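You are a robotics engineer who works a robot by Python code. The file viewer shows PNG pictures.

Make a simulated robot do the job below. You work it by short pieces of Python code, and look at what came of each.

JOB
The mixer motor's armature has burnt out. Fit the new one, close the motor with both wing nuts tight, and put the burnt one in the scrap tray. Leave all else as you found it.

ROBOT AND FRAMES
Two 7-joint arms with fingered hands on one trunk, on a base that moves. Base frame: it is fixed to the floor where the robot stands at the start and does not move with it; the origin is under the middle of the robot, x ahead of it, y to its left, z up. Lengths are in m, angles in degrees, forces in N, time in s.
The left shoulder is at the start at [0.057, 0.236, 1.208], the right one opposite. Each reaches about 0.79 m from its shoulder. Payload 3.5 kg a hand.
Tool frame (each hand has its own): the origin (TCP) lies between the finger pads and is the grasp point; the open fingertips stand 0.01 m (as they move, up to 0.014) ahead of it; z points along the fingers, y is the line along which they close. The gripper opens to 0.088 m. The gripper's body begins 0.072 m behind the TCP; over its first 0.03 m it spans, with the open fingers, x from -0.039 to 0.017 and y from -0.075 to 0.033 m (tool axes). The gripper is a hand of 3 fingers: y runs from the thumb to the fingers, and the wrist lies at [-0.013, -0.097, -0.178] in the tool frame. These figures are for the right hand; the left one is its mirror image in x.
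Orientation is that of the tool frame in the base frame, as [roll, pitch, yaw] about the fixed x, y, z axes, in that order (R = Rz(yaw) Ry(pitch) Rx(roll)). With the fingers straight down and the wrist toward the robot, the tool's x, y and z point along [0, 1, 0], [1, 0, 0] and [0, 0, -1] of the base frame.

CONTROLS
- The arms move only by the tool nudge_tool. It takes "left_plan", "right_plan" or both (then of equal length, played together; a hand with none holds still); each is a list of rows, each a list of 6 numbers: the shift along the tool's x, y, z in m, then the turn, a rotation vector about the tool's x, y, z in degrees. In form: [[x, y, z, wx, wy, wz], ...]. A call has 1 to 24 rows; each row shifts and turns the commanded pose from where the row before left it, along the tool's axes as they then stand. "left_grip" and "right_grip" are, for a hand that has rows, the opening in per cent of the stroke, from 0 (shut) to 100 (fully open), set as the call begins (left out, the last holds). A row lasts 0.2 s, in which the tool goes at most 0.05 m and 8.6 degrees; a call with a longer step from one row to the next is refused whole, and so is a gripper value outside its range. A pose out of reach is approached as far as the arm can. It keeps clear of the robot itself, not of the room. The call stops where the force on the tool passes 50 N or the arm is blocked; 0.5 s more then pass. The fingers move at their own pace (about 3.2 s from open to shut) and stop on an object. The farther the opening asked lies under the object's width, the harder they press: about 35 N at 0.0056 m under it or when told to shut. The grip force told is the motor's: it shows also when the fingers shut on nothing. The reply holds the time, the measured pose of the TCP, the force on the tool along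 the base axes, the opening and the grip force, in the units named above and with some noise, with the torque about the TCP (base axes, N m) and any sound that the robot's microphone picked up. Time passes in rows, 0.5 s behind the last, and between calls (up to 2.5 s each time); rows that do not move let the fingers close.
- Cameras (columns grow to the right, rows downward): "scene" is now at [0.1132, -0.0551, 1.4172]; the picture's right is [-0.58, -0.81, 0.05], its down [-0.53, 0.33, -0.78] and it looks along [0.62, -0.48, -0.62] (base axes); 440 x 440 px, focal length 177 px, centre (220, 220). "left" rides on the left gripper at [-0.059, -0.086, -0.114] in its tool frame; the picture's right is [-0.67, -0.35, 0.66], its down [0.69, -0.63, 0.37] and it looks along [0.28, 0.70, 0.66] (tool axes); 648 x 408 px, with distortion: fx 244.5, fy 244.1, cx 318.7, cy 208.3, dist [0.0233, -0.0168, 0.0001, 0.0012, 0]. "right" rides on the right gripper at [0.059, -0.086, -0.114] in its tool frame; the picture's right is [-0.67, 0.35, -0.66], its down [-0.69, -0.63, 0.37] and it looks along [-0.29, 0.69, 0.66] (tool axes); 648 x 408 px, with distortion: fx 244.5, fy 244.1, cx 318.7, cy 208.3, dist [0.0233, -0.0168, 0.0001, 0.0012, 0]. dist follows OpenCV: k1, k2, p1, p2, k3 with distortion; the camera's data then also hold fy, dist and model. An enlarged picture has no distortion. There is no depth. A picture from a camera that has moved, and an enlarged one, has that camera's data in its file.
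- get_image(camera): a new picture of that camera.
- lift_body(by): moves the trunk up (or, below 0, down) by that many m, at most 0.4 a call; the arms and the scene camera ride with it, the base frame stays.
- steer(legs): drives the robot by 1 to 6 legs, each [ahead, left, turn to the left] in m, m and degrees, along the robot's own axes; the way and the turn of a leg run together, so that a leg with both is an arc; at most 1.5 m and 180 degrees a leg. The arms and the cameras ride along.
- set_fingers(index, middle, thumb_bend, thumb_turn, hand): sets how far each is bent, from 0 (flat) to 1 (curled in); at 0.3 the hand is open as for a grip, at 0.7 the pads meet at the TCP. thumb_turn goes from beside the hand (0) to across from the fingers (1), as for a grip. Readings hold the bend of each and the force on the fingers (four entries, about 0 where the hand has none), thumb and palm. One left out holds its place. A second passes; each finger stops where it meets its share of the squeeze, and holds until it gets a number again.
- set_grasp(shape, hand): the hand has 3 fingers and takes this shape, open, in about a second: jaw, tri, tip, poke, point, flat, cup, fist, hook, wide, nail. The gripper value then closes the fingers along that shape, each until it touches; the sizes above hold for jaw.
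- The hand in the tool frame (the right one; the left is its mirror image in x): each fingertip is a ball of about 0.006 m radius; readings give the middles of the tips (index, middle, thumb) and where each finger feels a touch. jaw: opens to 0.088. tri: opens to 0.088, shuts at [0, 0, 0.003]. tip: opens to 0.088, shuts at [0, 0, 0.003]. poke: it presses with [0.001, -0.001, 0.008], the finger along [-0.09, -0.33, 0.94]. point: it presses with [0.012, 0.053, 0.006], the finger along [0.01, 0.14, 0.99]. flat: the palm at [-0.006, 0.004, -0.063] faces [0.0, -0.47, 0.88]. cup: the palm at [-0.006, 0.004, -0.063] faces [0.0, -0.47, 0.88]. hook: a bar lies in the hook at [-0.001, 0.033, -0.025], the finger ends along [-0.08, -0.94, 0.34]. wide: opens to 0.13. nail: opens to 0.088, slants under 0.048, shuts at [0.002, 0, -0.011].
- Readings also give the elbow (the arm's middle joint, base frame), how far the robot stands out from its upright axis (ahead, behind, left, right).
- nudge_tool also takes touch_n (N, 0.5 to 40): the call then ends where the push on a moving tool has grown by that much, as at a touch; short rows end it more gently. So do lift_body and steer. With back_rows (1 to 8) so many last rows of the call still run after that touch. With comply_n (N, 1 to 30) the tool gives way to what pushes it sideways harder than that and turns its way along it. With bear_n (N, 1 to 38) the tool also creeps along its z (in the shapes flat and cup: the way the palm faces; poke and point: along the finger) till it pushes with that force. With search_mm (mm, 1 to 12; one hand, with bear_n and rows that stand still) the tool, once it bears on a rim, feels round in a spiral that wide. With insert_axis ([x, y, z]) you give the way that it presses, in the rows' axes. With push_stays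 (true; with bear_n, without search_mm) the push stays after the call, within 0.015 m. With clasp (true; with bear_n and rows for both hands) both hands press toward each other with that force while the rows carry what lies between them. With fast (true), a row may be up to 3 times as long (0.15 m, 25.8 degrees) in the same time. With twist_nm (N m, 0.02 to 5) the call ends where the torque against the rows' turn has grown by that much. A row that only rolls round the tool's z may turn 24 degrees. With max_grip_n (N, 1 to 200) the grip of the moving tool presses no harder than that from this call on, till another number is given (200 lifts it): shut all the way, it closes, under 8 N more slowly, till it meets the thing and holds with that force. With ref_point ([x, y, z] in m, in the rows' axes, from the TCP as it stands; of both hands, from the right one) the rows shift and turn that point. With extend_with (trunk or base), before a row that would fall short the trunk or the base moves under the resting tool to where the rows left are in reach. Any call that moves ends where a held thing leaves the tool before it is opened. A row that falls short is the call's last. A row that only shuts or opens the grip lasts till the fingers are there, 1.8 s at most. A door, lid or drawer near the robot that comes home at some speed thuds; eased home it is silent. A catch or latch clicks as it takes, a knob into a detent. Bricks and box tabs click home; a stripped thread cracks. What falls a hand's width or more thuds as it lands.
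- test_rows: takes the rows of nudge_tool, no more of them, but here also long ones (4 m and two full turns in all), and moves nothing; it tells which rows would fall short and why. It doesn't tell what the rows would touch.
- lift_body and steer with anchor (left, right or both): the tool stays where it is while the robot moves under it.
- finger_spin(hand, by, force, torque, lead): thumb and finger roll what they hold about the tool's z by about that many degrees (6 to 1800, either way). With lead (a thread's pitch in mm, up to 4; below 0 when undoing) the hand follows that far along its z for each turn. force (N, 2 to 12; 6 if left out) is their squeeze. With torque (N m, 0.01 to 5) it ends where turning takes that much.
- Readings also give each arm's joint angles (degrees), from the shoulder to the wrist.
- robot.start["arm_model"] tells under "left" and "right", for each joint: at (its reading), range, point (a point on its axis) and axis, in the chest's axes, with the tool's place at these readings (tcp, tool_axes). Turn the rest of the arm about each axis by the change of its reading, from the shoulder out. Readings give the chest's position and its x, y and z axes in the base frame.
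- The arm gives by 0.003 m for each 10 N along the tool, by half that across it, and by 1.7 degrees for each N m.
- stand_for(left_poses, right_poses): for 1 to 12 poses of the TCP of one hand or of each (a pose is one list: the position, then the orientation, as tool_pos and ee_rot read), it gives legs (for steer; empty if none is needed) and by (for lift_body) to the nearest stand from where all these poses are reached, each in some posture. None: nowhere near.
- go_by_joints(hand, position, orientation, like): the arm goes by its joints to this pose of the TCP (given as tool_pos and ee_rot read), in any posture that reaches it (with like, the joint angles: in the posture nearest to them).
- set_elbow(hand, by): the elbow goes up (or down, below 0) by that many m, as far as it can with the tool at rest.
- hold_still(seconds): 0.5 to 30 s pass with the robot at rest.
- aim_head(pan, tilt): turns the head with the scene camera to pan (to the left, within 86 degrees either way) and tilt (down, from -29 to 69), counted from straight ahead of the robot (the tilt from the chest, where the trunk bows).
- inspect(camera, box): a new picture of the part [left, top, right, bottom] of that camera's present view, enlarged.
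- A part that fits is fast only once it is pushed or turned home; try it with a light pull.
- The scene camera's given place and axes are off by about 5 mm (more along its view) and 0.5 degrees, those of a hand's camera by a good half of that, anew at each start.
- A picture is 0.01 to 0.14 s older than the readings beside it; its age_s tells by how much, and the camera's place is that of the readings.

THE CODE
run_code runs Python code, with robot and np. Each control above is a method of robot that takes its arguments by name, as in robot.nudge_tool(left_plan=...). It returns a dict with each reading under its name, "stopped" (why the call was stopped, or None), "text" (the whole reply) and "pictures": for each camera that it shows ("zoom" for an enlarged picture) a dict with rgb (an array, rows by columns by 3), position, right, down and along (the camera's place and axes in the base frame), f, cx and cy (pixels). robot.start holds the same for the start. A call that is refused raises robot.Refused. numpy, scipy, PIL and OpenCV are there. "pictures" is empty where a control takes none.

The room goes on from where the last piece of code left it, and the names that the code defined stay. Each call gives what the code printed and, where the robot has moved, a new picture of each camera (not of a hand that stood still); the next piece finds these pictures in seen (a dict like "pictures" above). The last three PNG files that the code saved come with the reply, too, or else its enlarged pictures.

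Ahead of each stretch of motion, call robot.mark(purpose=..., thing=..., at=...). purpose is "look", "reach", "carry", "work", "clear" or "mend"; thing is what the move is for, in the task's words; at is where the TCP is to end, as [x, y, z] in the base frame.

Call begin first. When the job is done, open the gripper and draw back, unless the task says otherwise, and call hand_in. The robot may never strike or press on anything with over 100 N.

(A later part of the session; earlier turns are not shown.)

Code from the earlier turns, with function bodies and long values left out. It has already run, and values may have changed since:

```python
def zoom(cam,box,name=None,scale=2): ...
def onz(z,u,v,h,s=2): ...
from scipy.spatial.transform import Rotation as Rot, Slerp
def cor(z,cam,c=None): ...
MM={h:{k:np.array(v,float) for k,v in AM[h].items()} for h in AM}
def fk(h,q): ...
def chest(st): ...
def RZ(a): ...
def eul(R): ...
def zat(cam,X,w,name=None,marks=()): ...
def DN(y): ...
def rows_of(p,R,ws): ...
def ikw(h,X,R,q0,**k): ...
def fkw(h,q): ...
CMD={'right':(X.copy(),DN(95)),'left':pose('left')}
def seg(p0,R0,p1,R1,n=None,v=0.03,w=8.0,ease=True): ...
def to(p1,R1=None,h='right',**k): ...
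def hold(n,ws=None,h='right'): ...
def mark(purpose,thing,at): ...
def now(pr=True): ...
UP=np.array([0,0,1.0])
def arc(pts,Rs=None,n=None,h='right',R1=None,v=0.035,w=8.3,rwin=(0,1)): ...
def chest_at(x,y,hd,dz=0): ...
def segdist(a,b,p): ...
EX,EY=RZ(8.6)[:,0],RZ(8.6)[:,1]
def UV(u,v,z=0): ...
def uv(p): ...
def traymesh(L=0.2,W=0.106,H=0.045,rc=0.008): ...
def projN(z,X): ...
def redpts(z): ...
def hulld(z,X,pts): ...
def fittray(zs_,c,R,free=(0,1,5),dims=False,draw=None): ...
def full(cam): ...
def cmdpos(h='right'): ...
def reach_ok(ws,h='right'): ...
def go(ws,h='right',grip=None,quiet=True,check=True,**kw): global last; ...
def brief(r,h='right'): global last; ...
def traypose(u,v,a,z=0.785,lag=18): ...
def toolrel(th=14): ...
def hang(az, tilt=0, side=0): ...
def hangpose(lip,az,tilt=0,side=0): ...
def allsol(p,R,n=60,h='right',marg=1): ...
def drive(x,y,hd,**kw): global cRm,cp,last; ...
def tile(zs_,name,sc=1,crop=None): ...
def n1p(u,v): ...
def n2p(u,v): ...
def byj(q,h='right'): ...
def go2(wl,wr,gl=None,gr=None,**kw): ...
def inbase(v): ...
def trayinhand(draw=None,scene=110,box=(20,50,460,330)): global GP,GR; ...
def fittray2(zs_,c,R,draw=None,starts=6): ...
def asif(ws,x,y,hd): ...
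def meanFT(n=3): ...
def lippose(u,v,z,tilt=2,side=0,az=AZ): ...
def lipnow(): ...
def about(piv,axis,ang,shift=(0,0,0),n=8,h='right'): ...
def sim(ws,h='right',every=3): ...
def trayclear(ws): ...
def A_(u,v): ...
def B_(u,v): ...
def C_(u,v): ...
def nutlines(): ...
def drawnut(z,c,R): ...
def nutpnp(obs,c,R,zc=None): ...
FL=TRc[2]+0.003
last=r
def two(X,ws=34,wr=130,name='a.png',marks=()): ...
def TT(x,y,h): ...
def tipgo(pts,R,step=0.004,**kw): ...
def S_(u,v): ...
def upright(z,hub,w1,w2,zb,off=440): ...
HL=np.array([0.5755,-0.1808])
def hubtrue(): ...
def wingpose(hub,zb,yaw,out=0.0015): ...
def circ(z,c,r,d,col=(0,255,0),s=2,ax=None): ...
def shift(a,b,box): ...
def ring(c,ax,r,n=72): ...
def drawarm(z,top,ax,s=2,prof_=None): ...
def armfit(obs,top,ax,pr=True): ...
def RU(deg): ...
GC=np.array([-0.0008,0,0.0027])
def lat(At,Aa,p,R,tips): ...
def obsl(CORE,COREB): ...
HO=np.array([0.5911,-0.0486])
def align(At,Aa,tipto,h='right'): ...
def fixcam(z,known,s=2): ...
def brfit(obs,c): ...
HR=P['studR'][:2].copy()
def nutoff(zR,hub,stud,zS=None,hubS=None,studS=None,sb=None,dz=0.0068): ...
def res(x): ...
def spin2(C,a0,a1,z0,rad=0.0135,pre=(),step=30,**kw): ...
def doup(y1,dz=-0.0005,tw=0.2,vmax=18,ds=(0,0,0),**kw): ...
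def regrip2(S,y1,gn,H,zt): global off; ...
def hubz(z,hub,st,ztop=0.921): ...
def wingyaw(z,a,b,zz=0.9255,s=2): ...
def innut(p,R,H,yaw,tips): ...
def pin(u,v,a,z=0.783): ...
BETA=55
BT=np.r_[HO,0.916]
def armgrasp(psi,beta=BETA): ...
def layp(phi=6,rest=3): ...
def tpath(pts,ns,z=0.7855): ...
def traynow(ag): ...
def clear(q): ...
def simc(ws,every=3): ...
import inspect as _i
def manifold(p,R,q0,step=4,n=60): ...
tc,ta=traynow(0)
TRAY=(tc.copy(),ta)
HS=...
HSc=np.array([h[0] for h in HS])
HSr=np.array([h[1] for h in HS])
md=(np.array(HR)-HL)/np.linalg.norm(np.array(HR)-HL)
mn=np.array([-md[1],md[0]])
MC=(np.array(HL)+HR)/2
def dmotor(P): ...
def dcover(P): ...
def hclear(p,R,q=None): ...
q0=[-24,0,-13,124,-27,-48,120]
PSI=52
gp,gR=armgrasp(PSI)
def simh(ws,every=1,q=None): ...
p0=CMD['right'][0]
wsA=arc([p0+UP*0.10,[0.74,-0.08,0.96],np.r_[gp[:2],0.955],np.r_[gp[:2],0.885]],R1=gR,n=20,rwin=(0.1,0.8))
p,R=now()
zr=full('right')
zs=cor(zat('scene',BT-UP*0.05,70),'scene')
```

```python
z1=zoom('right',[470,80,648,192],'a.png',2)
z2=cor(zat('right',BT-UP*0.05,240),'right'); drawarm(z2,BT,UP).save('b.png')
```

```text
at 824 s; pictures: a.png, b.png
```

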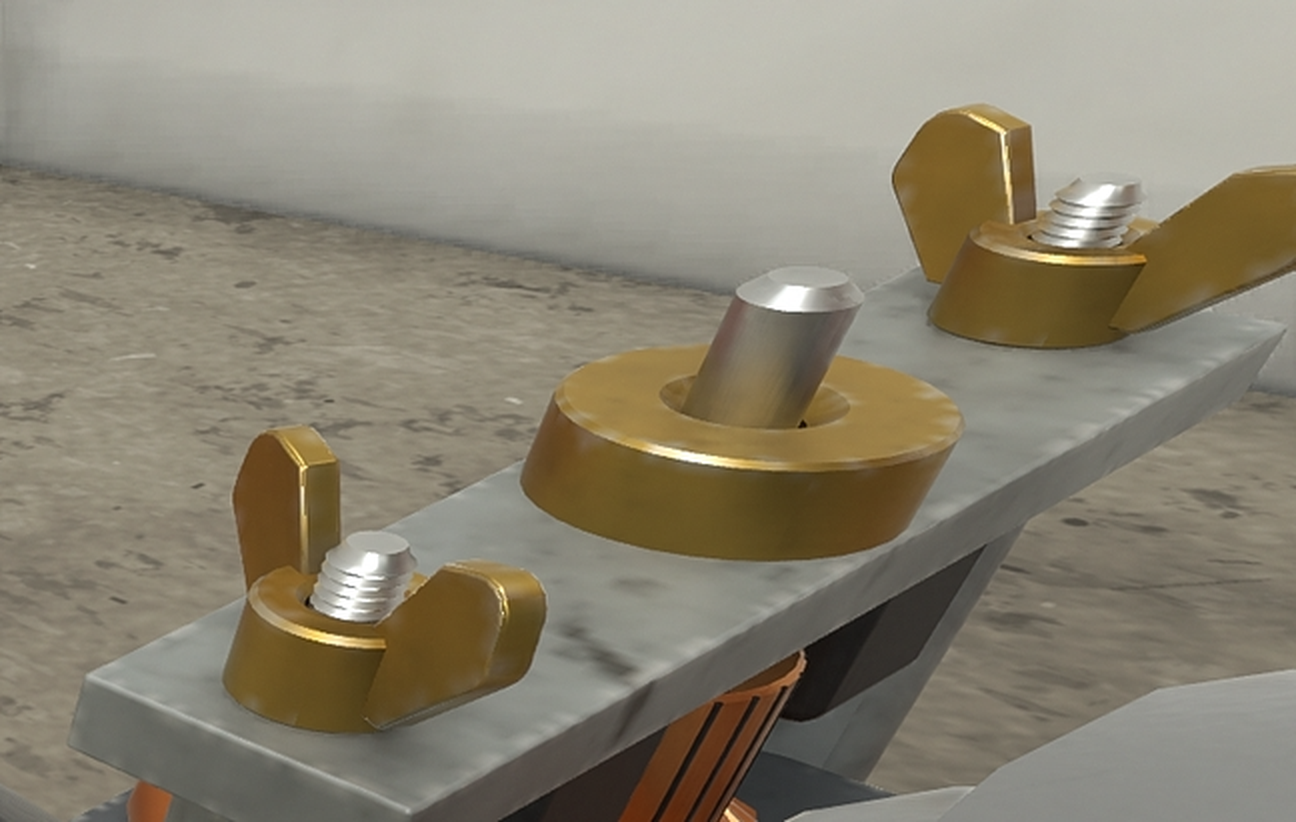

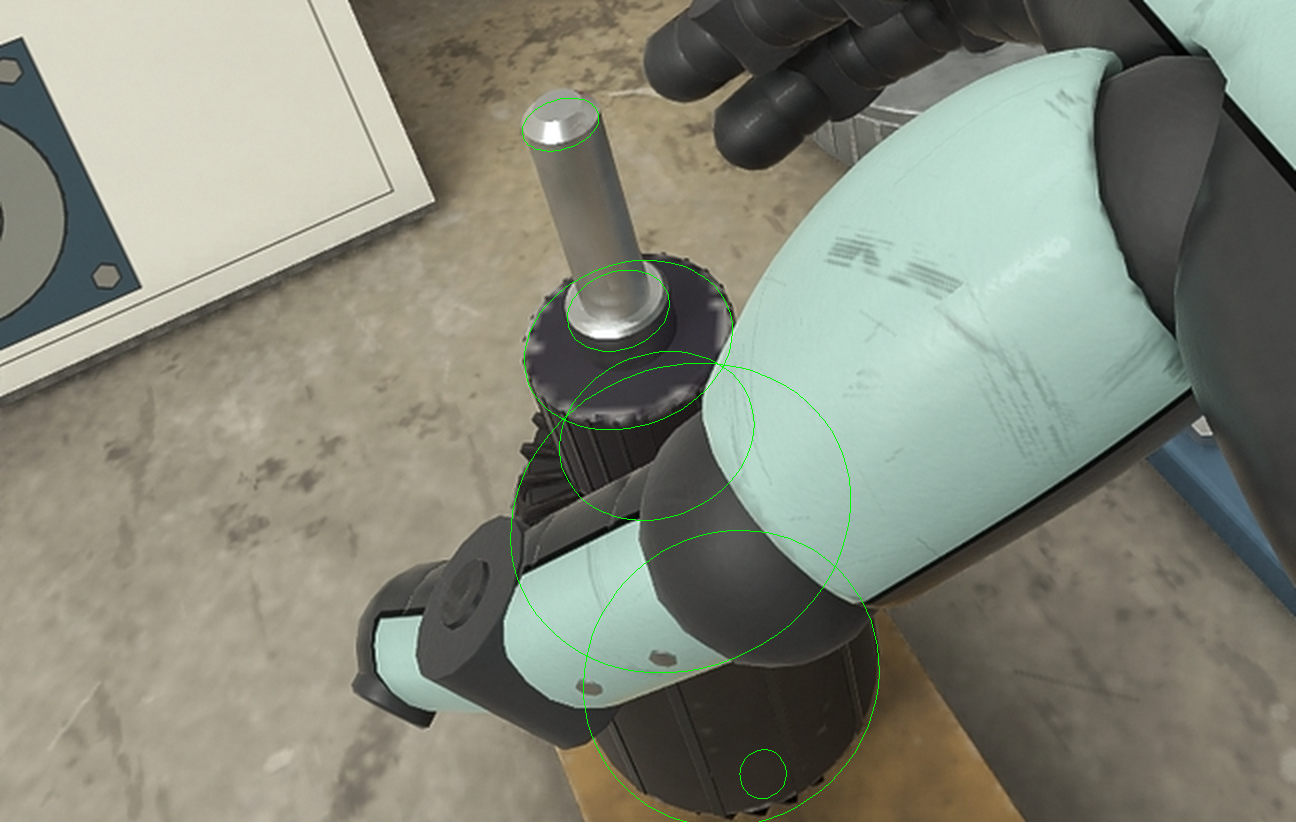

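```python
off=p-CMD['right'][0]
tgt=gp-off+0.0006*np.array([0.616,0.788,0])
r=go(to(tgt,gR,n=6))
p,R=now(); lat(BT,UP,p,R,last['right_fingertips'])
if not r['stopped'] and np.linalg.norm((p-gp)[:2])<0.002 and max(last['right_finger forces'])<1:
    r=go(hold(7),grip=0,max_grip_n=28)
    p,R=now(); lat(BT,UP,p,R,last['right_fingertips']); print(last['right_grip_force'])
zr=cor(zat('right',BT-UP*0.06,330),'right'); drawarm(zr,BT,UP).save('a.png')
```

```text
t 825.8 [0.5878, -0.0493, 0.8319] [-179.9, -54.9, 52.0] F [0.1, -0.2, 0.1] T [-0.03, -0.04, -0.02] open 0.0686 ff [0.1, 0.1, 0.0, 0.0, 0.1, 0.0] q [-18, 19, -24, 124, -26, -68, 148]  
   cam-tcp [ 0.5893 -0.049   0.8305] [179.8 -54.9  52.1] minus cmd [1.  2.2 1.7]
   lateral 5.0  across 39.3  down 83.8
   lateral -4.6  across 39.3  down 94.9
   lateral 0.7  across -42.6  down 86.3
t 828.7 [0.5882, -0.0489, 0.8296] [179.9, -54.9, 52.1] F [0.26, -0.32, 0.16] T [-0.02, -0.02, 0.04] open 0.0337 ff [17.2, 10.1, 0.0, 0.1, 26.3, 0.0] q [-18, 19, -24, 124, -26, -68, 148] [[0.004, 0.0219, 0.0036], [-0.0086, 0.0219, 0.004], [0.0007, -0.022, 0.0025]] 
   cam-tcp [ 0.5886 -0.05    0.8298] [179.8 -54.8  52.3] minus cmd [0.3 1.2 1. ]
   lateral 1.8  across 23.7  down 84.8
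   lateral -5.2  across 24.3  down 95.4
   lateral 0.2  across -27.1  down 87.2
28.2
at 829 s; pictures: scene, right, a.png
```

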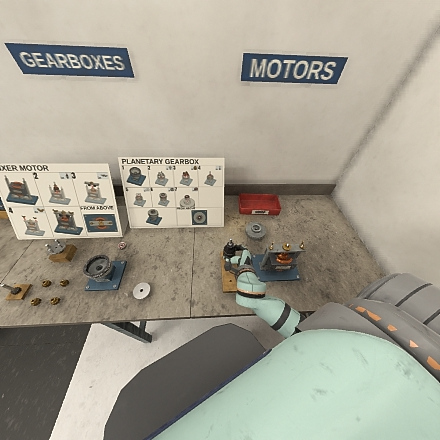

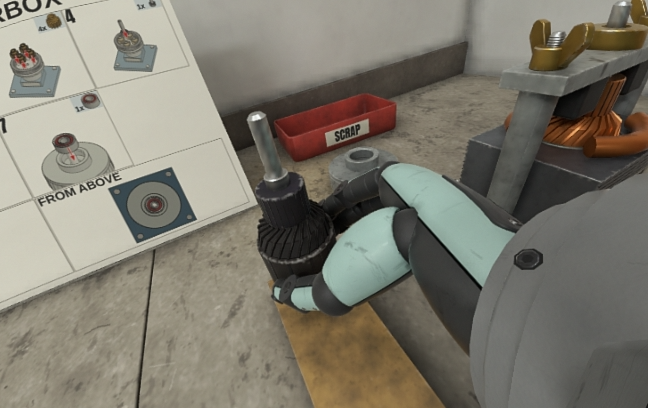

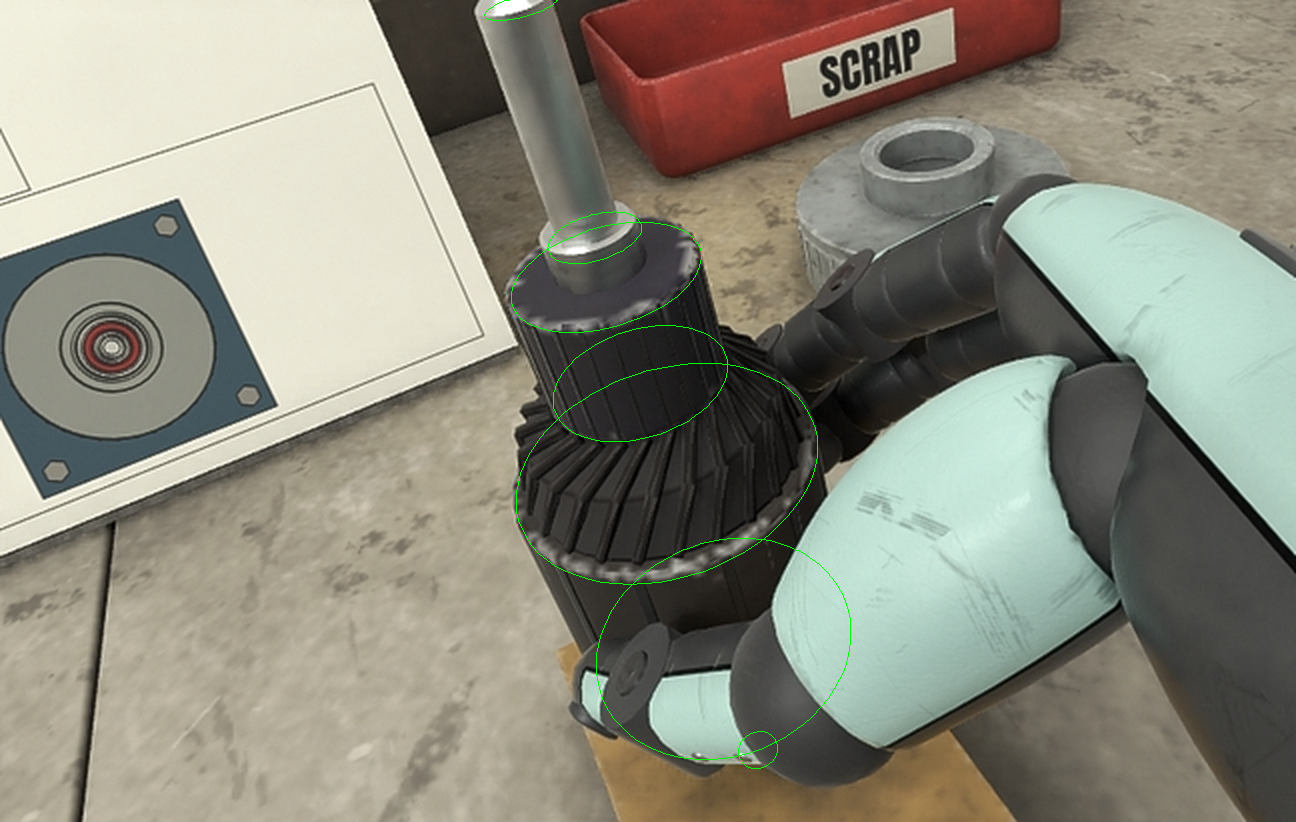

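```python
BOX=[200,90,440,241]
za=zoom('right',BOX)
mark('carry','burnt armature',layp()[0])
w_=to(CMD['right'][0]+UP*0.011,n=4)
r=go(w_+hold(2,w_))
zb=zoom('right',BOX,'a.png',2); print(zb['rgb'].shape, shift(za,zb,[110,40,300,330]))
p,R=now()
# plan the lay pose with the measured tray
def layq(phi=6,rest=3,dz=0):
    c0,a=TRAY; Q=RZ(a)
    R=Q@Rot.from_rotvec(-EY*np.radians(phi)).as_matrix()@RU(BETA-90+rest)@DN(98.6); c=np.r_[c0[:2],FL+0.0235+dz]-Q@EY*0.0115
    return (c-R@GC,R)
fs=full('scene'); 
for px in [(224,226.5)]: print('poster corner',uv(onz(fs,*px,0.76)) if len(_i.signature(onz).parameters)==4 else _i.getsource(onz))
```

```text
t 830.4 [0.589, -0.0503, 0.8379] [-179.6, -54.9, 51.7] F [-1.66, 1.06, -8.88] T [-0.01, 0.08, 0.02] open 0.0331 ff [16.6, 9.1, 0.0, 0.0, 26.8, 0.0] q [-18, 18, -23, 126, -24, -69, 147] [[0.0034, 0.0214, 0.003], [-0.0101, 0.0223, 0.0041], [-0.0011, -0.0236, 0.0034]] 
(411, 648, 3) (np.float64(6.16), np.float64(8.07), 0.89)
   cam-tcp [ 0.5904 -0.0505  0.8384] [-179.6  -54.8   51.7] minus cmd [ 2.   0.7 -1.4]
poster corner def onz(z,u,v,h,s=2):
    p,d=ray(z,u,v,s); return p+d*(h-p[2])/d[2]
at 830 s; pictures: scene, right, a.png
```

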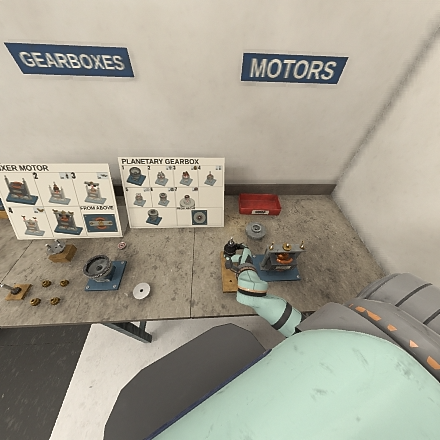

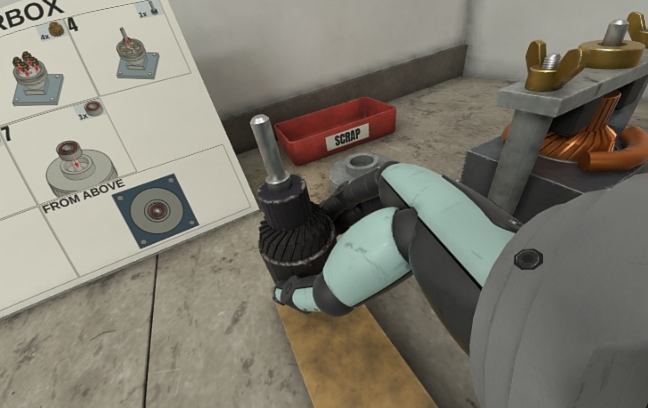

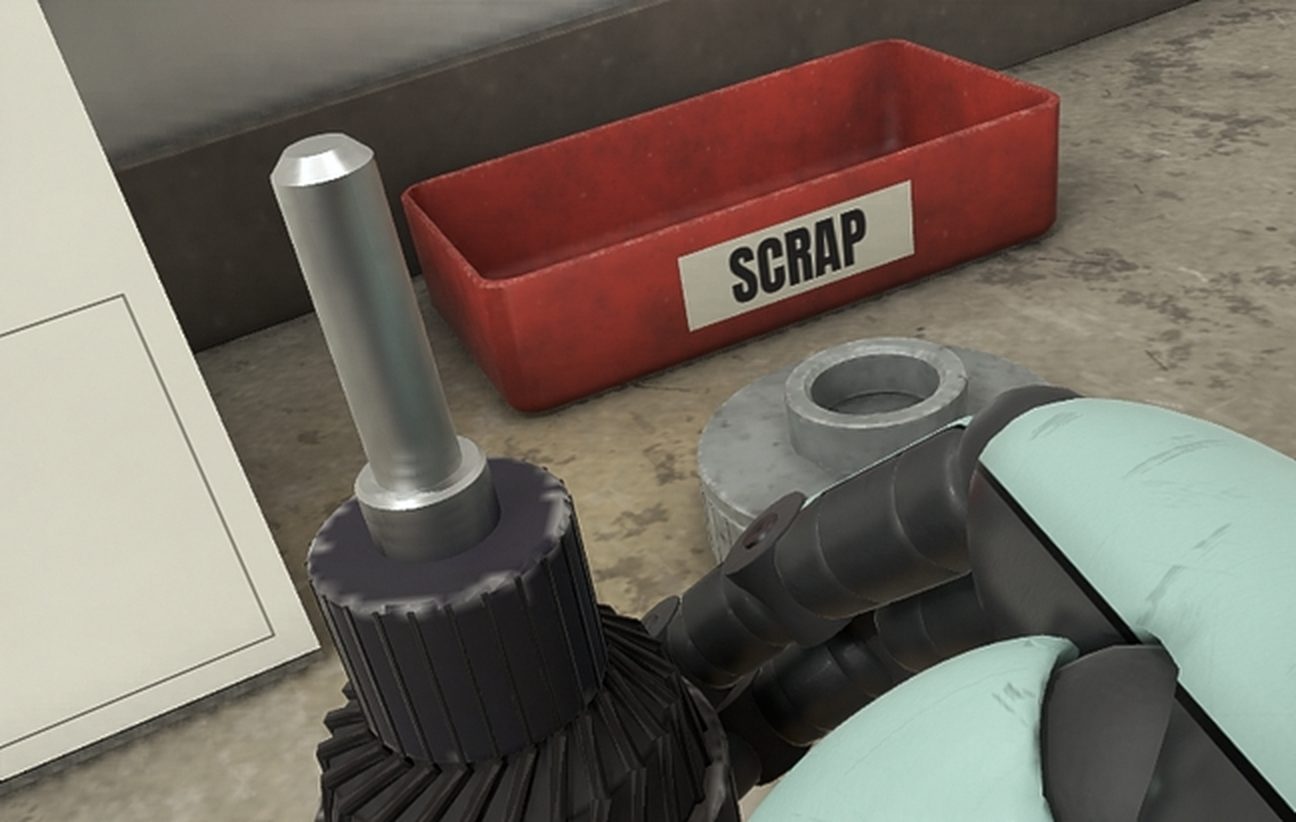

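```python
print('poster corner',uv(onz(fs,448,453,0.76)))
cp,cRm=chest(last)
lp,lR=layq(); print(lp,eul(lR))
p0=CMD['right'][0]; sv=CMD['right']
pre=[(p0+np.array([-0.0007,0.0005,0.004]),gR),(p0+np.array([-0.001,0.0007,0.009]),gR),(p0+np.array([-0.001,0.0007,0.016]),gR)]
CMD['right']=pre[-1]
wsB=pre+arc([np.r_[p0[:2],0.935],[0.75,-0.095,0.945],np.r_[lp[:2],0.90],lp+UP*0.04],R1=lR,n=26,rwin=(0.22,0.95))
CMD['right']=sv
qe=simh(wsB+[(lp,lR)])
for w in wsB[::3]: print(uv(w[0]+w[1]@np.array([0.072,0,-0.05])).round(3),uv(w[0]+w[1]@np.array([0.059,-0.086,-0.114])).round(3))
print(robot.test_rows(right_plan=rows_of(*CMD['right'],wsB[::2]+[(lp,lR)]))['text'])
```

```text
poster corner [ 0.7529 -0.1311  0.76  ]
[ 0.9136 -0.1904  0.788 ] [172.93497995345598, 31.804079765356928, 91.14188250234781]
   0 True [ 0.588 -0.051  0.844] [-19.  16. -22. 126. -24. -67. 143.] [ 0.25 -0.34  0.92] [ 20.  95.  67.  96. 114.] shaft 33
   1 True [ 0.587 -0.051  0.849] [-19.  13. -20. 127. -24. -66. 139.] [ 0.24 -0.34  0.92] [ 20.  97.  72.  97. 113.] shaft 32
   2 True [ 0.587 -0.051  0.856] [-20.  11. -19. 129. -24. -65. 136.] [ 0.23 -0.33  0.92] [ 20. 100.  79.  98. 112.] shaft 33
   3 True [ 0.587 -0.051  0.865] [-20.   9. -18. 130. -22. -65. 132.] [ 0.23 -0.32  0.92] [ 20. 104.  88.  99. 111.] shaft 33
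   4 True [ 0.588 -0.051  0.877] [-20.   7. -17. 132. -20. -67. 129.] [ 0.22 -0.32  0.92] [ 20. 109. 100. 102. 110.] shaft 33
   5 True [ 0.588 -0.051  0.891] [-20.   6. -16. 135. -18. -68. 126.] [ 0.22 -0.31  0.91] [ 20. 117. 114. 106. 109.] shaft 33
   6 True [ 0.588 -0.051  0.907] [-19.   5. -15. 138. -16. -71. 123.] [ 0.22 -0.3   0.91] [ 23. 127. 130. 112. 107.] shaft 34
   7 True [ 0.594 -0.053  0.923] [-18.   4. -13. 140. -12. -74. 120.] [ 0.23 -0.29  0.91] [ 30. 135. 146. 115. 104.] shaft 38
   8 True [ 0.609 -0.057  0.934] [-15.   4. -10. 140.  -7. -77. 118.] [ 0.24 -0.29  0.9 ] [ 33. 135. 157. 110.  99.] shaft 28
   9 True [ 0.628 -0.062  0.937] [-12.   4.  -6. 139.  -3. -78. 117.] [ 0.26 -0.28  0.9 ] [ 31. 129. 160.  98.  96.] shaft 20
   10 True [ 0.648 -0.067  0.939] [ -7.   6.  -2. 137.   4. -84. 112.] [ 0.28 -0.28  0.9 ] [ 36. 125. 164.  88.  93.] shaft 21
   11 True [ 0.67  -0.073  0.94 ] [ -2.   9.   2. 135.  10. -89. 108.] [ 0.31 -0.28  0.9 ] [ 49. 124. 167.  77.  93.] shaft 35
   12 True [ 0.692 -0.079  0.941] [  2.  11.   5. 132.  15. -94. 104.] [ 0.34 -0.27  0.9 ] [ 57. 126. 168.  66.  96.] shaft 54
   13 True [ 0.714 -0.085  0.943] [  7.  14.   7. 128.  19. -98. 100.] [ 0.37 -0.27  0.91] [ 67. 129. 168.  55. 101.] shaft 75
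   14 True [ 0.737 -0.093  0.943] [  11.   17.    8.  124.   22. -101.   96.] [ 0.4  -0.27  0.91] [ 80. 132. 167.  45. 109.] shaft 98
   15 True [ 0.759 -0.102  0.941] [  14.   20.    9.  119.   25. -103.   91.] [ 0.42 -0.27  0.92] [ 92. 126. 164.  36. 118.] shaft 118
   16 True [ 0.78  -0.113  0.937] [  17.   23.    9.  113.   27. -103.   87.] [ 0.44 -0.28  0.93] [104. 116. 159.  29. 129.] shaft 131
   17 True [ 0.8   -0.124  0.931] [  19.   27.    9.  108.   28. -102.   83.] [ 0.46 -0.28  0.95] [116. 108. 153.  25. 140.] shaft 138
   18 True [ 0.82  -0.136  0.926] [  21.   30.    7.  102.   28. -101.   79.] [ 0.48 -0.29  0.96] [130. 103. 147.  23. 153.] shaft 146
   19 True [ 0.839 -0.147  0.92 ] [ 24.  33.   6.  97.  28. -99.  74.] [ 0.49 -0.29  0.97] [142.  98. 142.  24. 165.] shaft 155
   20 True [ 0.858 -0.158  0.915] [ 26.  36.   3.  90.  28. -97.  70.] [ 0.51 -0.29  0.98] [152.  96. 137.  28. 178.] shaft 166
   21 True [ 0.876 -0.168  0.91 ] [ 29.  38.   1.  84.  27. -94.  66.] [ 0.52 -0.29  1.  ] [163.  98. 133.  34. 191.] shaft 178
   22 True [ 0.893 -0.178  0.905] [ 32.  40.  -2.  78.  26. -91.  62.] [ 0.53 -0.29  1.01] [174. 103. 129.  42. 204.] shaft 190
   23 True [ 0.906 -0.186  0.895] [ 34.  41.  -6.  72.  24. -87.  58.] [ 0.54 -0.28  1.02] [179. 105. 119.  48. 213.] shaft 198
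   24 True [ 0.913 -0.19   0.879] [ 36.  41.  -9.  66.  22. -84.  56.] [ 0.55 -0.28  1.02] [177. 101. 104.  50. 217.] shaft 199
   25 True [ 0.914 -0.19   0.863] [ 37.  41. -12.  62.  20. -82.  55.] [ 0.55 -0.27  1.02] [172.  93.  89.  47. 207.] shaft 191
   26 True [ 0.914 -0.19   0.85 ] [ 38.  40. -14.  59.  18. -80.  54.] [ 0.55 -0.26  1.02] [168.  88.  76.  43. 191.] shaft 184
   27 True [ 0.914 -0.19   0.838] [ 38.  39. -15.  57.  16. -78.  54.] [ 0.55 -0.26  1.02] [164.  79.  64.  38. 179.] shaft 180
   28 True [ 0.914 -0.19   0.828] [ 38.  39. -16.  55.  15. -76.  55.] [ 0.55 -0.26  1.02] [161.  71.  55.  35. 170.] shaft 177
   29 True [ 0.914 -0.19   0.788] [ 40.  36. -20.  45.  10. -67.  57.] [ 0.55 -0.24  1.02] [156.  43.  15.  23. 130.] shaft 170
[ 0.574 -0.138  0.931] [ 0.471 -0.116  0.958]
[ 0.574 -0.138  0.953] [ 0.471 -0.116  0.979]
[ 0.574 -0.138  0.995] [ 0.472 -0.117  1.021]
[ 0.612 -0.155  1.025] [ 0.509 -0.133  1.051]
[ 0.68  -0.158  1.025] [ 0.579 -0.139  1.057]
[ 0.749 -0.167  1.013] [ 0.65  -0.148  1.051]
[ 0.806 -0.19   0.98 ] [ 0.709 -0.17   1.024]
[ 0.854 -0.218  0.944] [ 0.76  -0.194  0.992]
[ 0.882 -0.238  0.893] [ 0.791 -0.211  0.944]
[ 0.88  -0.237  0.842] [ 0.79  -0.209  0.894]
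every row is in reach
right fingertips at the last pose, as now bent (base frame): [[0.939, -0.186, 0.787], [0.939, -0.198, 0.794], [0.888, -0.194, 0.784]]
at 830 s; pictures: scene
```

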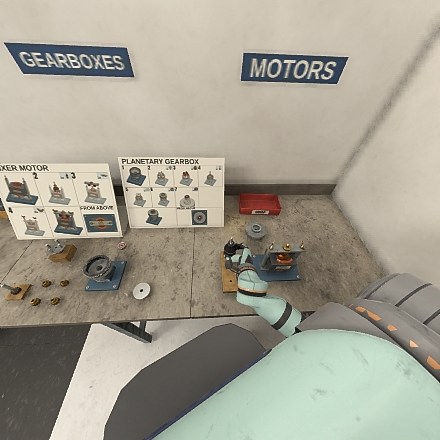

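```python
def ikp(p,R,q,sub=8):
    q=np.array(q,float)
    for _ in range(sub):
        pp,RR,pts,axs=fk('right',q); e=np.r_[cRm.T@(p-cp)-pp,0.25*Rot.from_matrix(cRm.T@R@RR.T).as_rotvec()]
        J=np.r_[np.cross(axs,pp-pts).T,0.25*axs.T]; q=q+np.degrees(np.linalg.pinv(J)@e)*(0.5 if _<3 else 1)
    return q
def simp(ws,q=None,every=1):
    q=np.array(last['right_joint angles'] if q is None else q); mn_=1e3
    for i,w in enumerate(ws):
        q=ikp(*w,q); h=hclear(*w,q); mn_=min(mn_,h[3])
        if every and (i%every==every-1 or i==len(ws)-1): print('  ',i,w[0].round(3),q.round(),fkw('right',q)[2][3].round(2),h)
    return q,mn_
print(MM['right']['range'].tolist())
print('check',simp(wsA,[33,65,-47,68,63,-38,47],0)[0].round(),'real [-16, 18, -22, 134, -16, -78, 141]')
print('check',simp(wsA+seg(*wsA[-1],gp,gR,n=6),[33,65,-47,68,63,-38,47],0)[0].round(),'real [-18, 19, -24, 124, -26, -68, 148]')
qe,_=simp(wsB+[(lp,lR)],every=2)
for qq in manifold(lp,lR,qe,12): print(qq.round(),fkw('right',qq)[2][3].round(3),hclear(lp,lR,qq))
```

```text
[[-66.0, 170.0], [-23.0, 147.0], [-147.0, 147.0], [2.0, 144.0], [-164.0, 164.0], [-164.0, 164.0], [-172.0, 172.0]]
check [  -2.   43.  -40.  135.   -3. -101.  176.] real [-16, 18, -22, 134, -16, -78, 141]
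check [ -1.  43. -45. 125. -11. -94. 182.] real [-18, 19, -24, 124, -26, -68, 148]
   1 [ 0.587 -0.051  0.849] [-18.  18. -23. 127. -23. -71. 146.] [ 0.26 -0.35  0.92] [ 20.  97.  72.  97. 116.]
   3 [ 0.587 -0.051  0.865] [-17.  18. -22. 131. -20. -73. 143.] [ 0.26 -0.35  0.92] [ 20. 104.  88.  99. 115.]
   5 [ 0.588 -0.051  0.891] [-17.  17. -21. 135. -16. -78. 140.] [ 0.26 -0.35  0.92] [ 20. 117. 114. 106. 113.]
   7 [ 0.594 -0.053  0.923] [-14.  16. -19. 140. -10. -84. 136.] [ 0.27 -0.34  0.91] [ 30. 135. 146. 115. 109.]
   9 [ 0.628 -0.062  0.937] [-10.  18. -12. 139.  -1. -85. 133.] [ 0.3  -0.33  0.91] [ 31. 129. 160.  96. 107.]
   11 [ 0.67  -0.073  0.94 ] [ -2.  22.  -5. 135.  14. -94. 124.] [ 0.35 -0.33  0.92] [ 49. 124. 167.  74. 111.]
   13 [ 0.714 -0.085  0.943] [   6.   28.   -1.  128.   25. -101.  116.] [ 0.41 -0.33  0.93] [ 67. 129. 168.  57. 126.]
   15 [ 0.759 -0.102  0.941] [  13.   34.    0.  119.   33. -104.  107.] [ 0.45 -0.33  0.95] [ 92. 126. 164.  44. 149.]
   17 [ 0.8   -0.124  0.931] [  18.   41.   -2.  108.   36. -102.   97.] [ 0.49 -0.33  0.98] [116. 108. 153.  41. 176.]
   19 [ 0.839 -0.147  0.92 ] [ 24.  46.  -6.  97.  37. -99.  87.] [ 0.51 -0.33  1.01] [142.  98. 142.  49. 202.]
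   21 [ 0.876 -0.168  0.91 ] [ 30.  49. -12.  84.  36. -93.  77.] [ 0.54 -0.32  1.03] [163.  98. 133.  62. 225.]
   23 [ 0.906 -0.186  0.895] [ 36.  49. -18.  72.  33. -87.  67.] [ 0.55 -0.3   1.05] [179. 105. 119.  73. 240.]
   25 [ 0.914 -0.19   0.863] [ 39.  47. -25.  63.  28. -82.  62.] [ 0.56 -0.28  1.04] [172.  93.  89.  64. 207.]
   27 [ 0.914 -0.19   0.838] [ 40.  45. -28.  57.  25. -78.  61.] [ 0.56 -0.27  1.04] [164.  79.  64.  53. 179.]
   29 [ 0.914 -0.19   0.788] [ 42.  40. -32.  45.  19. -67.  63.] [ 0.56 -0.25  1.03] [156.  43.  15.  33. 130.]
[  78.   41. -147.   45.   79.  -41.   97.] [ 0.603 -0.175  1.141] [156.  43.  15. 105. 130.]
[  76.   44. -137.   45.   74.  -45.   96.] [ 0.604 -0.188  1.138] [156.  43.  15. 104. 130.]
[  73.   46. -128.   45.   69.  -49.   94.] [ 0.604 -0.201  1.133] [156.  43.  15. 101. 130.]
[  70.   48. -118.   45.   64.  -52.   92.] [ 0.602 -0.212  1.126] [156.  43.  15.  98. 130.]
[  67.   49. -108.   46.   59.  -55.   90.] [ 0.6   -0.223  1.118] [156.  43.  15.  94. 130.]
[ 64.  50. -99.  46.  55. -58.  87.] [ 0.597 -0.232  1.109] [156.  43.  15.  88. 130.]
[ 60.  50. -89.  46.  50. -60.  84.] [ 0.593 -0.24   1.099] [156.  43.  15.  82. 130.]
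[ 56.  50. -79.  46.  45. -62.  81.] [ 0.588 -0.246  1.088] [156.  43.  15.  75. 130.]
[ 53.  49. -69.  45.  40. -64.  78.] [ 0.583 -0.25   1.077] [156.  43.  15.  67. 130.]
[ 50.  47. -60.  45.  35. -66.  74.] [ 0.577 -0.252  1.065] [156.  43.  15.  59. 130.]
[ 47.  45. -50.  45.  30. -67.  71.] [ 0.57  -0.252  1.053] [156.  43.  15.  50. 130.]
[ 44.  43. -41.  45.  25. -67.  67.] [ 0.564 -0.251  1.042] [156.  43.  15.  42. 130.]
[ 42.  40. -32.  45.  19. -67.  63.] [ 0.557 -0.247  1.031] [156.  43.  15.  33. 130.]
[ 42.  40. -32.  45.  19. -67.  63.] [ 0.557 -0.247  1.031] [156.  43.  15.  33. 130.]
[ 41.  38. -23.  45.  13. -67.  59.] [ 0.55  -0.242  1.021] [156.  43.  15.  25. 130.]
[ 40.  34. -15.  45.   7. -67.  54.] [ 0.544 -0.234  1.012] [156.  43.  15.  18. 130.]
[ 39.  31.  -6.  45.   0. -66.  50.] [ 0.537 -0.226  1.004] [156.  43.  15.  12. 130.]
[ 39.  28.   2.  45.  -6. -64.  45.] [ 0.532 -0.215  0.998] [156.  43.  15.   8. 130.]
[ 39.  25.  10.  45. -13. -62.  41.] [ 0.527 -0.204  0.993] [156.  43.  15.   4. 130.]
[ 40.  21.  18.  45. -19. -60.  37.] [ 0.522 -0.192  0.99 ] [156.  43.  15.   2. 130.]
[ 41.  18.  27.  45. -26. -57.  32.] [ 0.519 -0.18   0.989] [156.  43.  15.   0. 130.]
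[ 43.  16.  35.  45. -33. -55.  28.] [ 0.516 -0.167  0.989] [156.  43.  15.   1. 130.]
[ 45.  13.  43.  45. -39. -52.  24.] [ 0.515 -0.154  0.991] [156.  43.  15.   4. 130.]
[ 47.  11.  51.  45. -46. -48.  20.] [ 0.514 -0.142  0.995] [156.  43.  15.   9. 130.]
[ 49.   9.  59.  45. -52. -45.  17.] [ 0.515 -0.13   1.   ] [156.  43.  15.  16. 130.]
[ 52.   7.  67.  45. -59. -41.  14.] [ 0.516 -0.119  1.007] [156.  43.  15.  24. 130.]
[ 55.   6.  75.  46. -66. -37.  11.] [ 0.518 -0.109  1.014] [156.  43.  15.  32. 130.]
[ 58.   6.  83.  46. -73. -34.   9.] [ 0.521 -0.101  1.023] [156.  43.  15.  40. 130.]
[ 61.   6.  91.  46. -81. -30.   7.] [ 0.525 -0.094  1.033] [156.  43.  15.  47. 130.]
[ 63.   6.  98.  46. -89. -26.   6.] [ 0.529 -0.088  1.042] [156.  43.  15.  55. 130.]
[ 66.   6. 105.  46. -98. -23.   7.] [ 0.534 -0.085  1.052] [156.  43.  15.  61. 130.]
[  68.    7.  112.   45. -107.  -20.    9.] [ 0.538 -0.082  1.061] [156.  43.  15.  67. 130.]
[  70.    8.  118.   45. -116.  -18.   12.] [ 0.542 -0.081  1.069] [156.  43.  15.  72. 130.]
[  72.    9.  123.   45. -126.  -16.   16.] [ 0.546 -0.081  1.075] [156.  43.  15.  76. 130.]
[  73.   10.  127.   45. -135.  -14.   21.] [ 0.55  -0.081  1.081] [156.  43.  15.  79. 130.]
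[  74.   11.  130.   45. -145.  -13.   27.] [ 0.553 -0.082  1.086] [156.  43.  15.  81. 130.]
[  75.   12.  134.   45. -155.  -13.   33.] [ 0.555 -0.083  1.091] [156.  43.  15.  83. 130.]
at 830 s; pictures: none, as the robot has not moved
```

```python
rv=Rot.from_matrix(gR.T@lR).as_rotvec(); mR=gR@Rot.from_rotvec(rv*0.3).as_matrix()
mp=np.array([0.70,-0.09,0.945])
CMD['right']=pre[-1]
wsB1=pre+arc([np.r_[p0[:2],0.94],mp],R1=mR,n=12,rwin=(0.45,1))
CMD['right']=(mp,mR)
wsB2=arc([np.r_[lp[:2]+[-0.01,0.005],0.92],lp+UP*0.05],R1=lR,n=16,rwin=(0.0,0.9))
CMD['right']=sv
q1=simh(wsB1,2)
for qq in manifold(mp,mR,q1,14):
    e=fkw('right',qq)[2][3]
    if e[1]<-0.27:
        q=qq.copy(); m_=1e3
        for w in wsB2+seg(*wsB2[-1],lp,lR,n=6): q,ok=ikw('right',*w,q,marg=0.5,it=40); m_=min(m_,hclear(*w,q)[3])
        print(qq.round(),e.round(3),'->',q.round(),m_,simp(wsB2+[(lp,lR)],qq,0)[1])
```

```text
1 True [ 0.587 -0.051  0.849] [-19.  13. -20. 127. -24. -66. 139.] [ 0.24 -0.34  0.92] [ 20.  97.  72.  97. 113.] shaft 32
   3 True [ 0.587 -0.051  0.865] [-20.   9. -18. 130. -22. -65. 132.] [ 0.23 -0.32  0.92] [ 20. 103.  88.  99. 111.] shaft 33
   5 True [ 0.588 -0.051  0.893] [-20.   6. -16. 135. -18. -69. 126.] [ 0.22 -0.31  0.91] [ 20. 119. 116. 107. 109.] shaft 33
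   7 True [ 0.595 -0.054  0.929] [-17.   4. -13. 141. -11. -76. 120.] [ 0.23 -0.29  0.91] [ 32. 138. 152. 117. 103.] shaft 37
   9 True [ 0.63  -0.066  0.942] [ -9.   5.  -5. 140.   2. -87. 111.] [ 0.27 -0.28  0.9 ] [ 42. 134. 168. 104.  94.] shaft 18
   11 True [ 0.665 -0.078  0.943] [ -1.   8.   2. 136.  12. -96. 104.] [ 0.32 -0.27  0.9 ] [ 58. 130. 170.  83.  93.] shaft 30
   13 True [ 0.691 -0.087  0.945] [   5.   11.    6.  132.   18. -102.   98.] [ 0.36 -0.27  0.9 ] [ 63. 132. 169.  68.  97.] shaft 54
   14 True [ 0.7   -0.09   0.945] [   7.   12.    7.  131.   20. -103.   97.] [ 0.37 -0.27  0.9 ] [ 66. 133. 169.  64.  99.] shaft 63
[  32.   79.  -50.  132.   45. -102.  169.] [ 0.543 -0.404  1.143] -> [ 49.  47. -57.  45.  34. -66.  73.] 57.0 68.0
[  25.   74.  -40.  132.   44. -104.  164.] [ 0.531 -0.409  1.116] -> [ 48.  46. -53.  45.  32. -66.  72.] 53.0 62.0
[  19.   69.  -32.  132.   43. -106.  158.] [ 0.516 -0.41   1.085] -> [ 46.  45. -49.  45.  29. -67.  70.] 49.0 58.0
[  14.   62.  -24.  131.   41. -107.  151.] [ 0.498 -0.407  1.051] -> [ 46.  44. -46.  45.  27. -67.  69.] 46.0 53.0
[  10.   54.  -17.  131.   39. -108.  143.] [ 0.477 -0.396  1.016] -> [ 45.  43. -42.  45.  25. -67.  67.] 43.0 49.0
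[   8.   46.  -11.  131.   35. -109.  134.] [ 0.454 -0.38   0.984] -> [ 44.  42. -38.  45.  23. -67.  66.] 39.0 44.0
[   6.   37.   -6.  131.   32. -108.  125.] [ 0.431 -0.357  0.956] -> [ 43.  41. -34.  45.  20. -67.  64.] 35.0 39.0
[   6.   29.   -2.  131.   28. -107.  115.] [ 0.408 -0.33   0.933] -> [ 42.  40. -29.  45.  17. -67.  61.] 31.0 34.0
[   6.   20.    2.  131.   24. -106.  106.] [ 0.387 -0.299  0.915] -> [ 41.  38. -24.  45.  13. -67.  59.] 26.0 29.0
at 830 s; pictures: none, as the robot has not moved
```

```python
r=go(wsB1)
zc=zoom('right',BOX,'a.png',2); print(shift(zb,zc,[150,215,300,390]))
cp,cRm=chest(last); print(r['right_elbow'],hclear(*CMD['right'],np.array(r['right_joint angles'])))
zat('scene',np.r_[HO,0.78],90,'b.png')
```

```text
t 834.0 [0.7015, -0.0902, 0.9459] [169.9, -29.6, 67.9] F [0.2, -0.9, -8.4] T [-0.03, 0.0, -0.03] open 0.0327 ff [17.3, 8.5, 0.0, 0.1, 27.0, 0.1] q [6, 26, 0, 131, 27, -108, 113] [[0.004, 0.0221, 0.0031], [-0.0098, 0.0222, 0.0031], [-0.0004, -0.0224, 0.003]] 
(np.float64(-1.51), np.float64(-1.3), 0.72)
[0.3983, -0.3213, 0.9252] [ 66. 133. 169.  66. 122.]
at 834 s; pictures: scene, right, a.png, b.png
```

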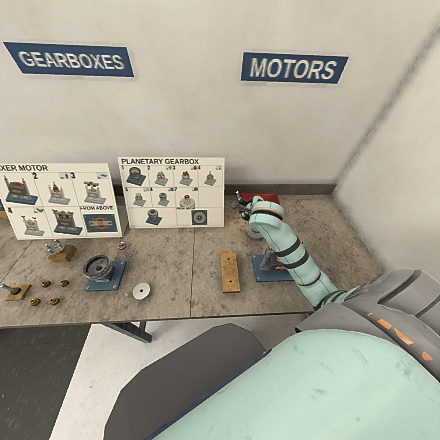

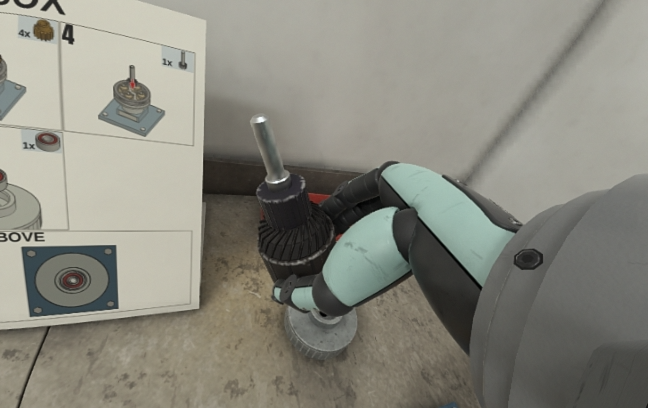

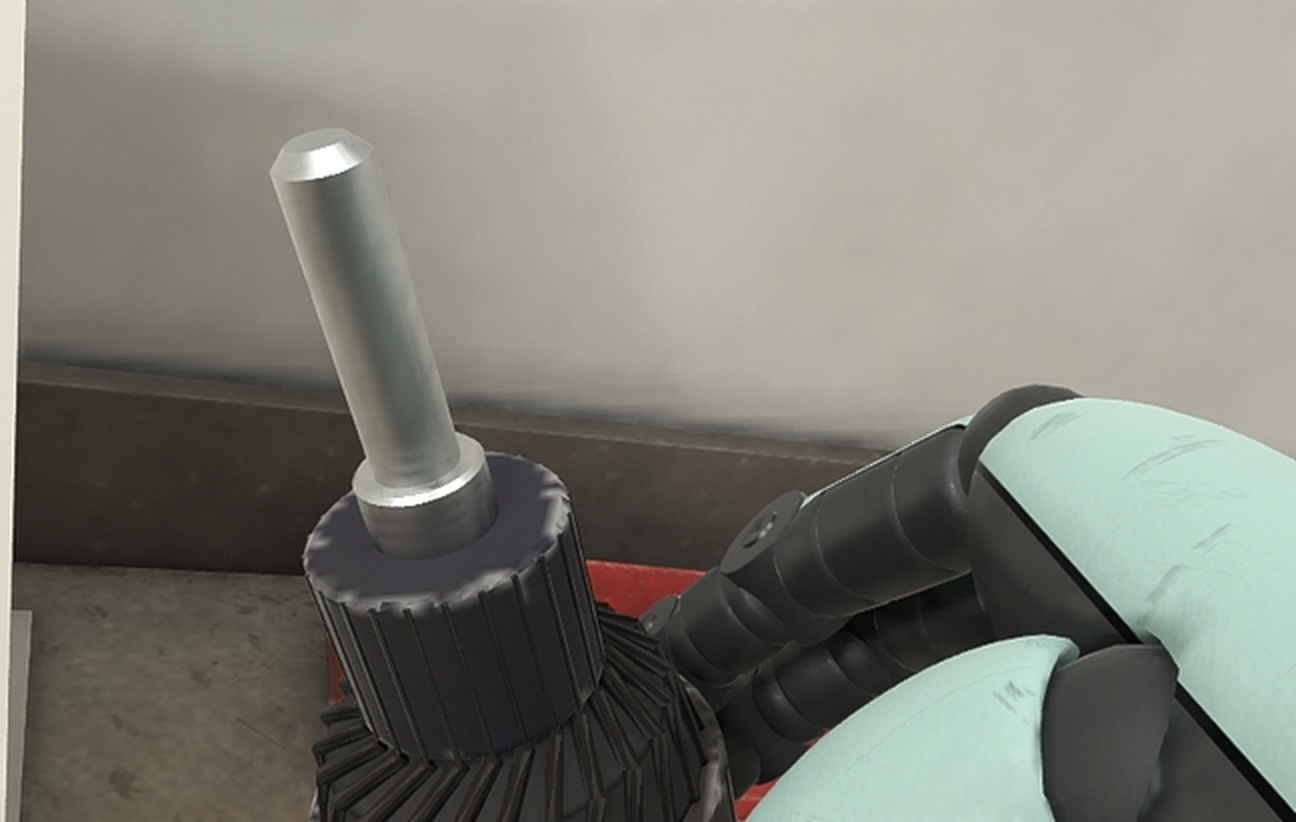

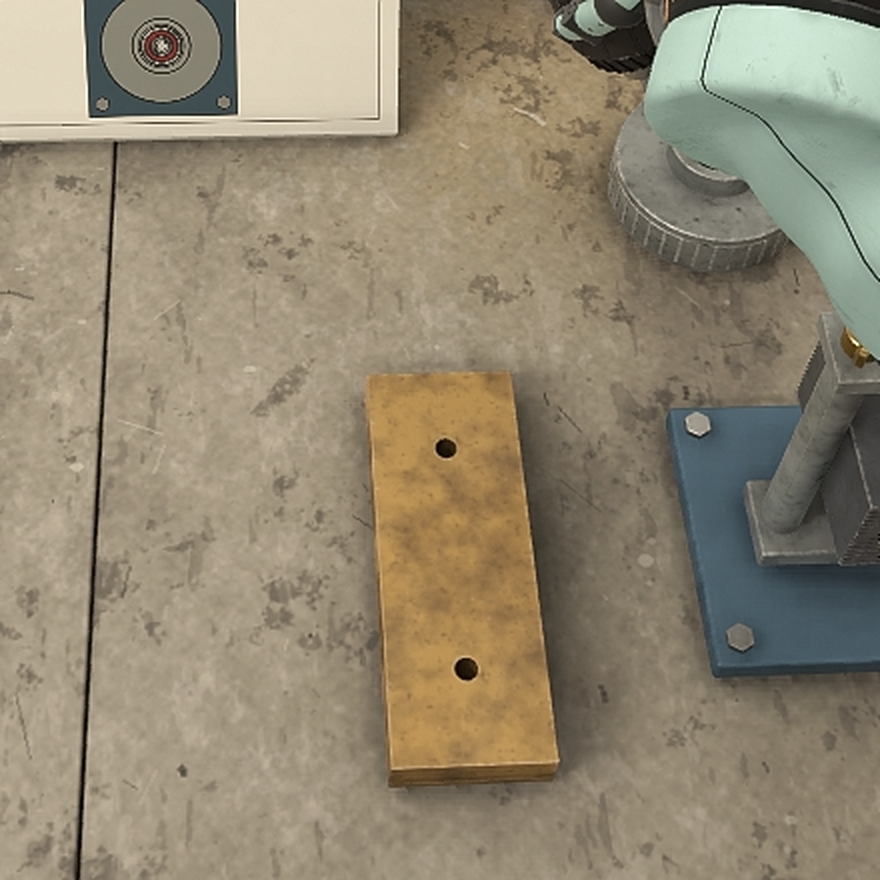

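```python
r=robot.set_elbow(hand='right',by=0.18); brief(r); print(r['right_elbow'])
zd=zoom('right',BOX); s_=shift(zc,zd,[165,235,290,380]); print(s_)
cp,cRm=chest(last)
q=np.array(last['right_joint angles']); m_=1e3
for w in wsB2: q,ok=ikw('right',*w,q,marg=0.5,it=40); m_=min(m_,hclear(*w,q)[3])
print('min clearance',m_)
if not r['stopped'] and m_>50 and abs(s_[0])+abs(s_[1])<8:
    wsB2=arc([np.r_[lp[:2]+[-0.01,0.005],0.92],lp+UP*0.055],R1=lR,n=19,rwin=(0.0,0.9))
    r=go(wsB2); cp,cRm=chest(last); print(r['right_elbow'],hclear(*CMD['right'],np.array(r['right_joint angles'])))
    ze=zoom('right',BOX); print(shift(zd,ze,[165,235,290,380]))
    p,R=now()
    Aa=R@np.array([np.sin(np.radians(55)),0,-np.cos(np.radians(55))]); At=p+R@GC+Aa*0.087
    drawarm(full('right'),At,Aa).save('a.png')
    drawarm(cor(zat('scene',lp+UP*0.02,80),'scene'),At,Aa).save('b.png')
```

```text
t 835.5 [0.702, -0.0891, 0.9449] [170.0, -29.6, 67.8] F [-0.1, -0.1, -8.3] T [0.01, 0.01, 0.01] open 0.0323 ff [17.1, 8.6, 0.0, 0.0, 26.8, 0.0] q [22, 72, -36, 132, 44, -105, 162] [[0.0043, 0.0212, 0.0032], [-0.0092, 0.0224, 0.0036], [-0.0006, -0.0233, 0.0029]] 
[0.5265, -0.4104, 1.1016]
(np.float64(-0.02), np.float64(-1.51), 0.98)
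min clearance 80.0
t 840.5 [0.9139, -0.1881, 0.8434] [173.1, 31.6, 91.4] F [-0.2, 2.0, -8.0] T [0.01, -0.02, 0.02] open 0.0333 ff [16.5, 9.8, 0.1, 0.0, 27.0, 0.0] q [49, 56, -56, 61, 42, -77, 76] [[0.0051, 0.0223, 0.0027], [-0.0091, 0.0226, 0.0034], [-0.0001, -0.0234, 0.0013]] 
[0.5853, -0.289, 1.0896] [165.  83.  70.  93. 187.]
(np.float64(-8.9), np.float64(-1.28), 0.77)
   cam-tcp [ 0.9141 -0.1877  0.8414] [173.2  31.7  91.4] minus cmd [ 0.5  2.7 -1.6]
at 840 s; pictures: scene, right, a.png, b.png
```

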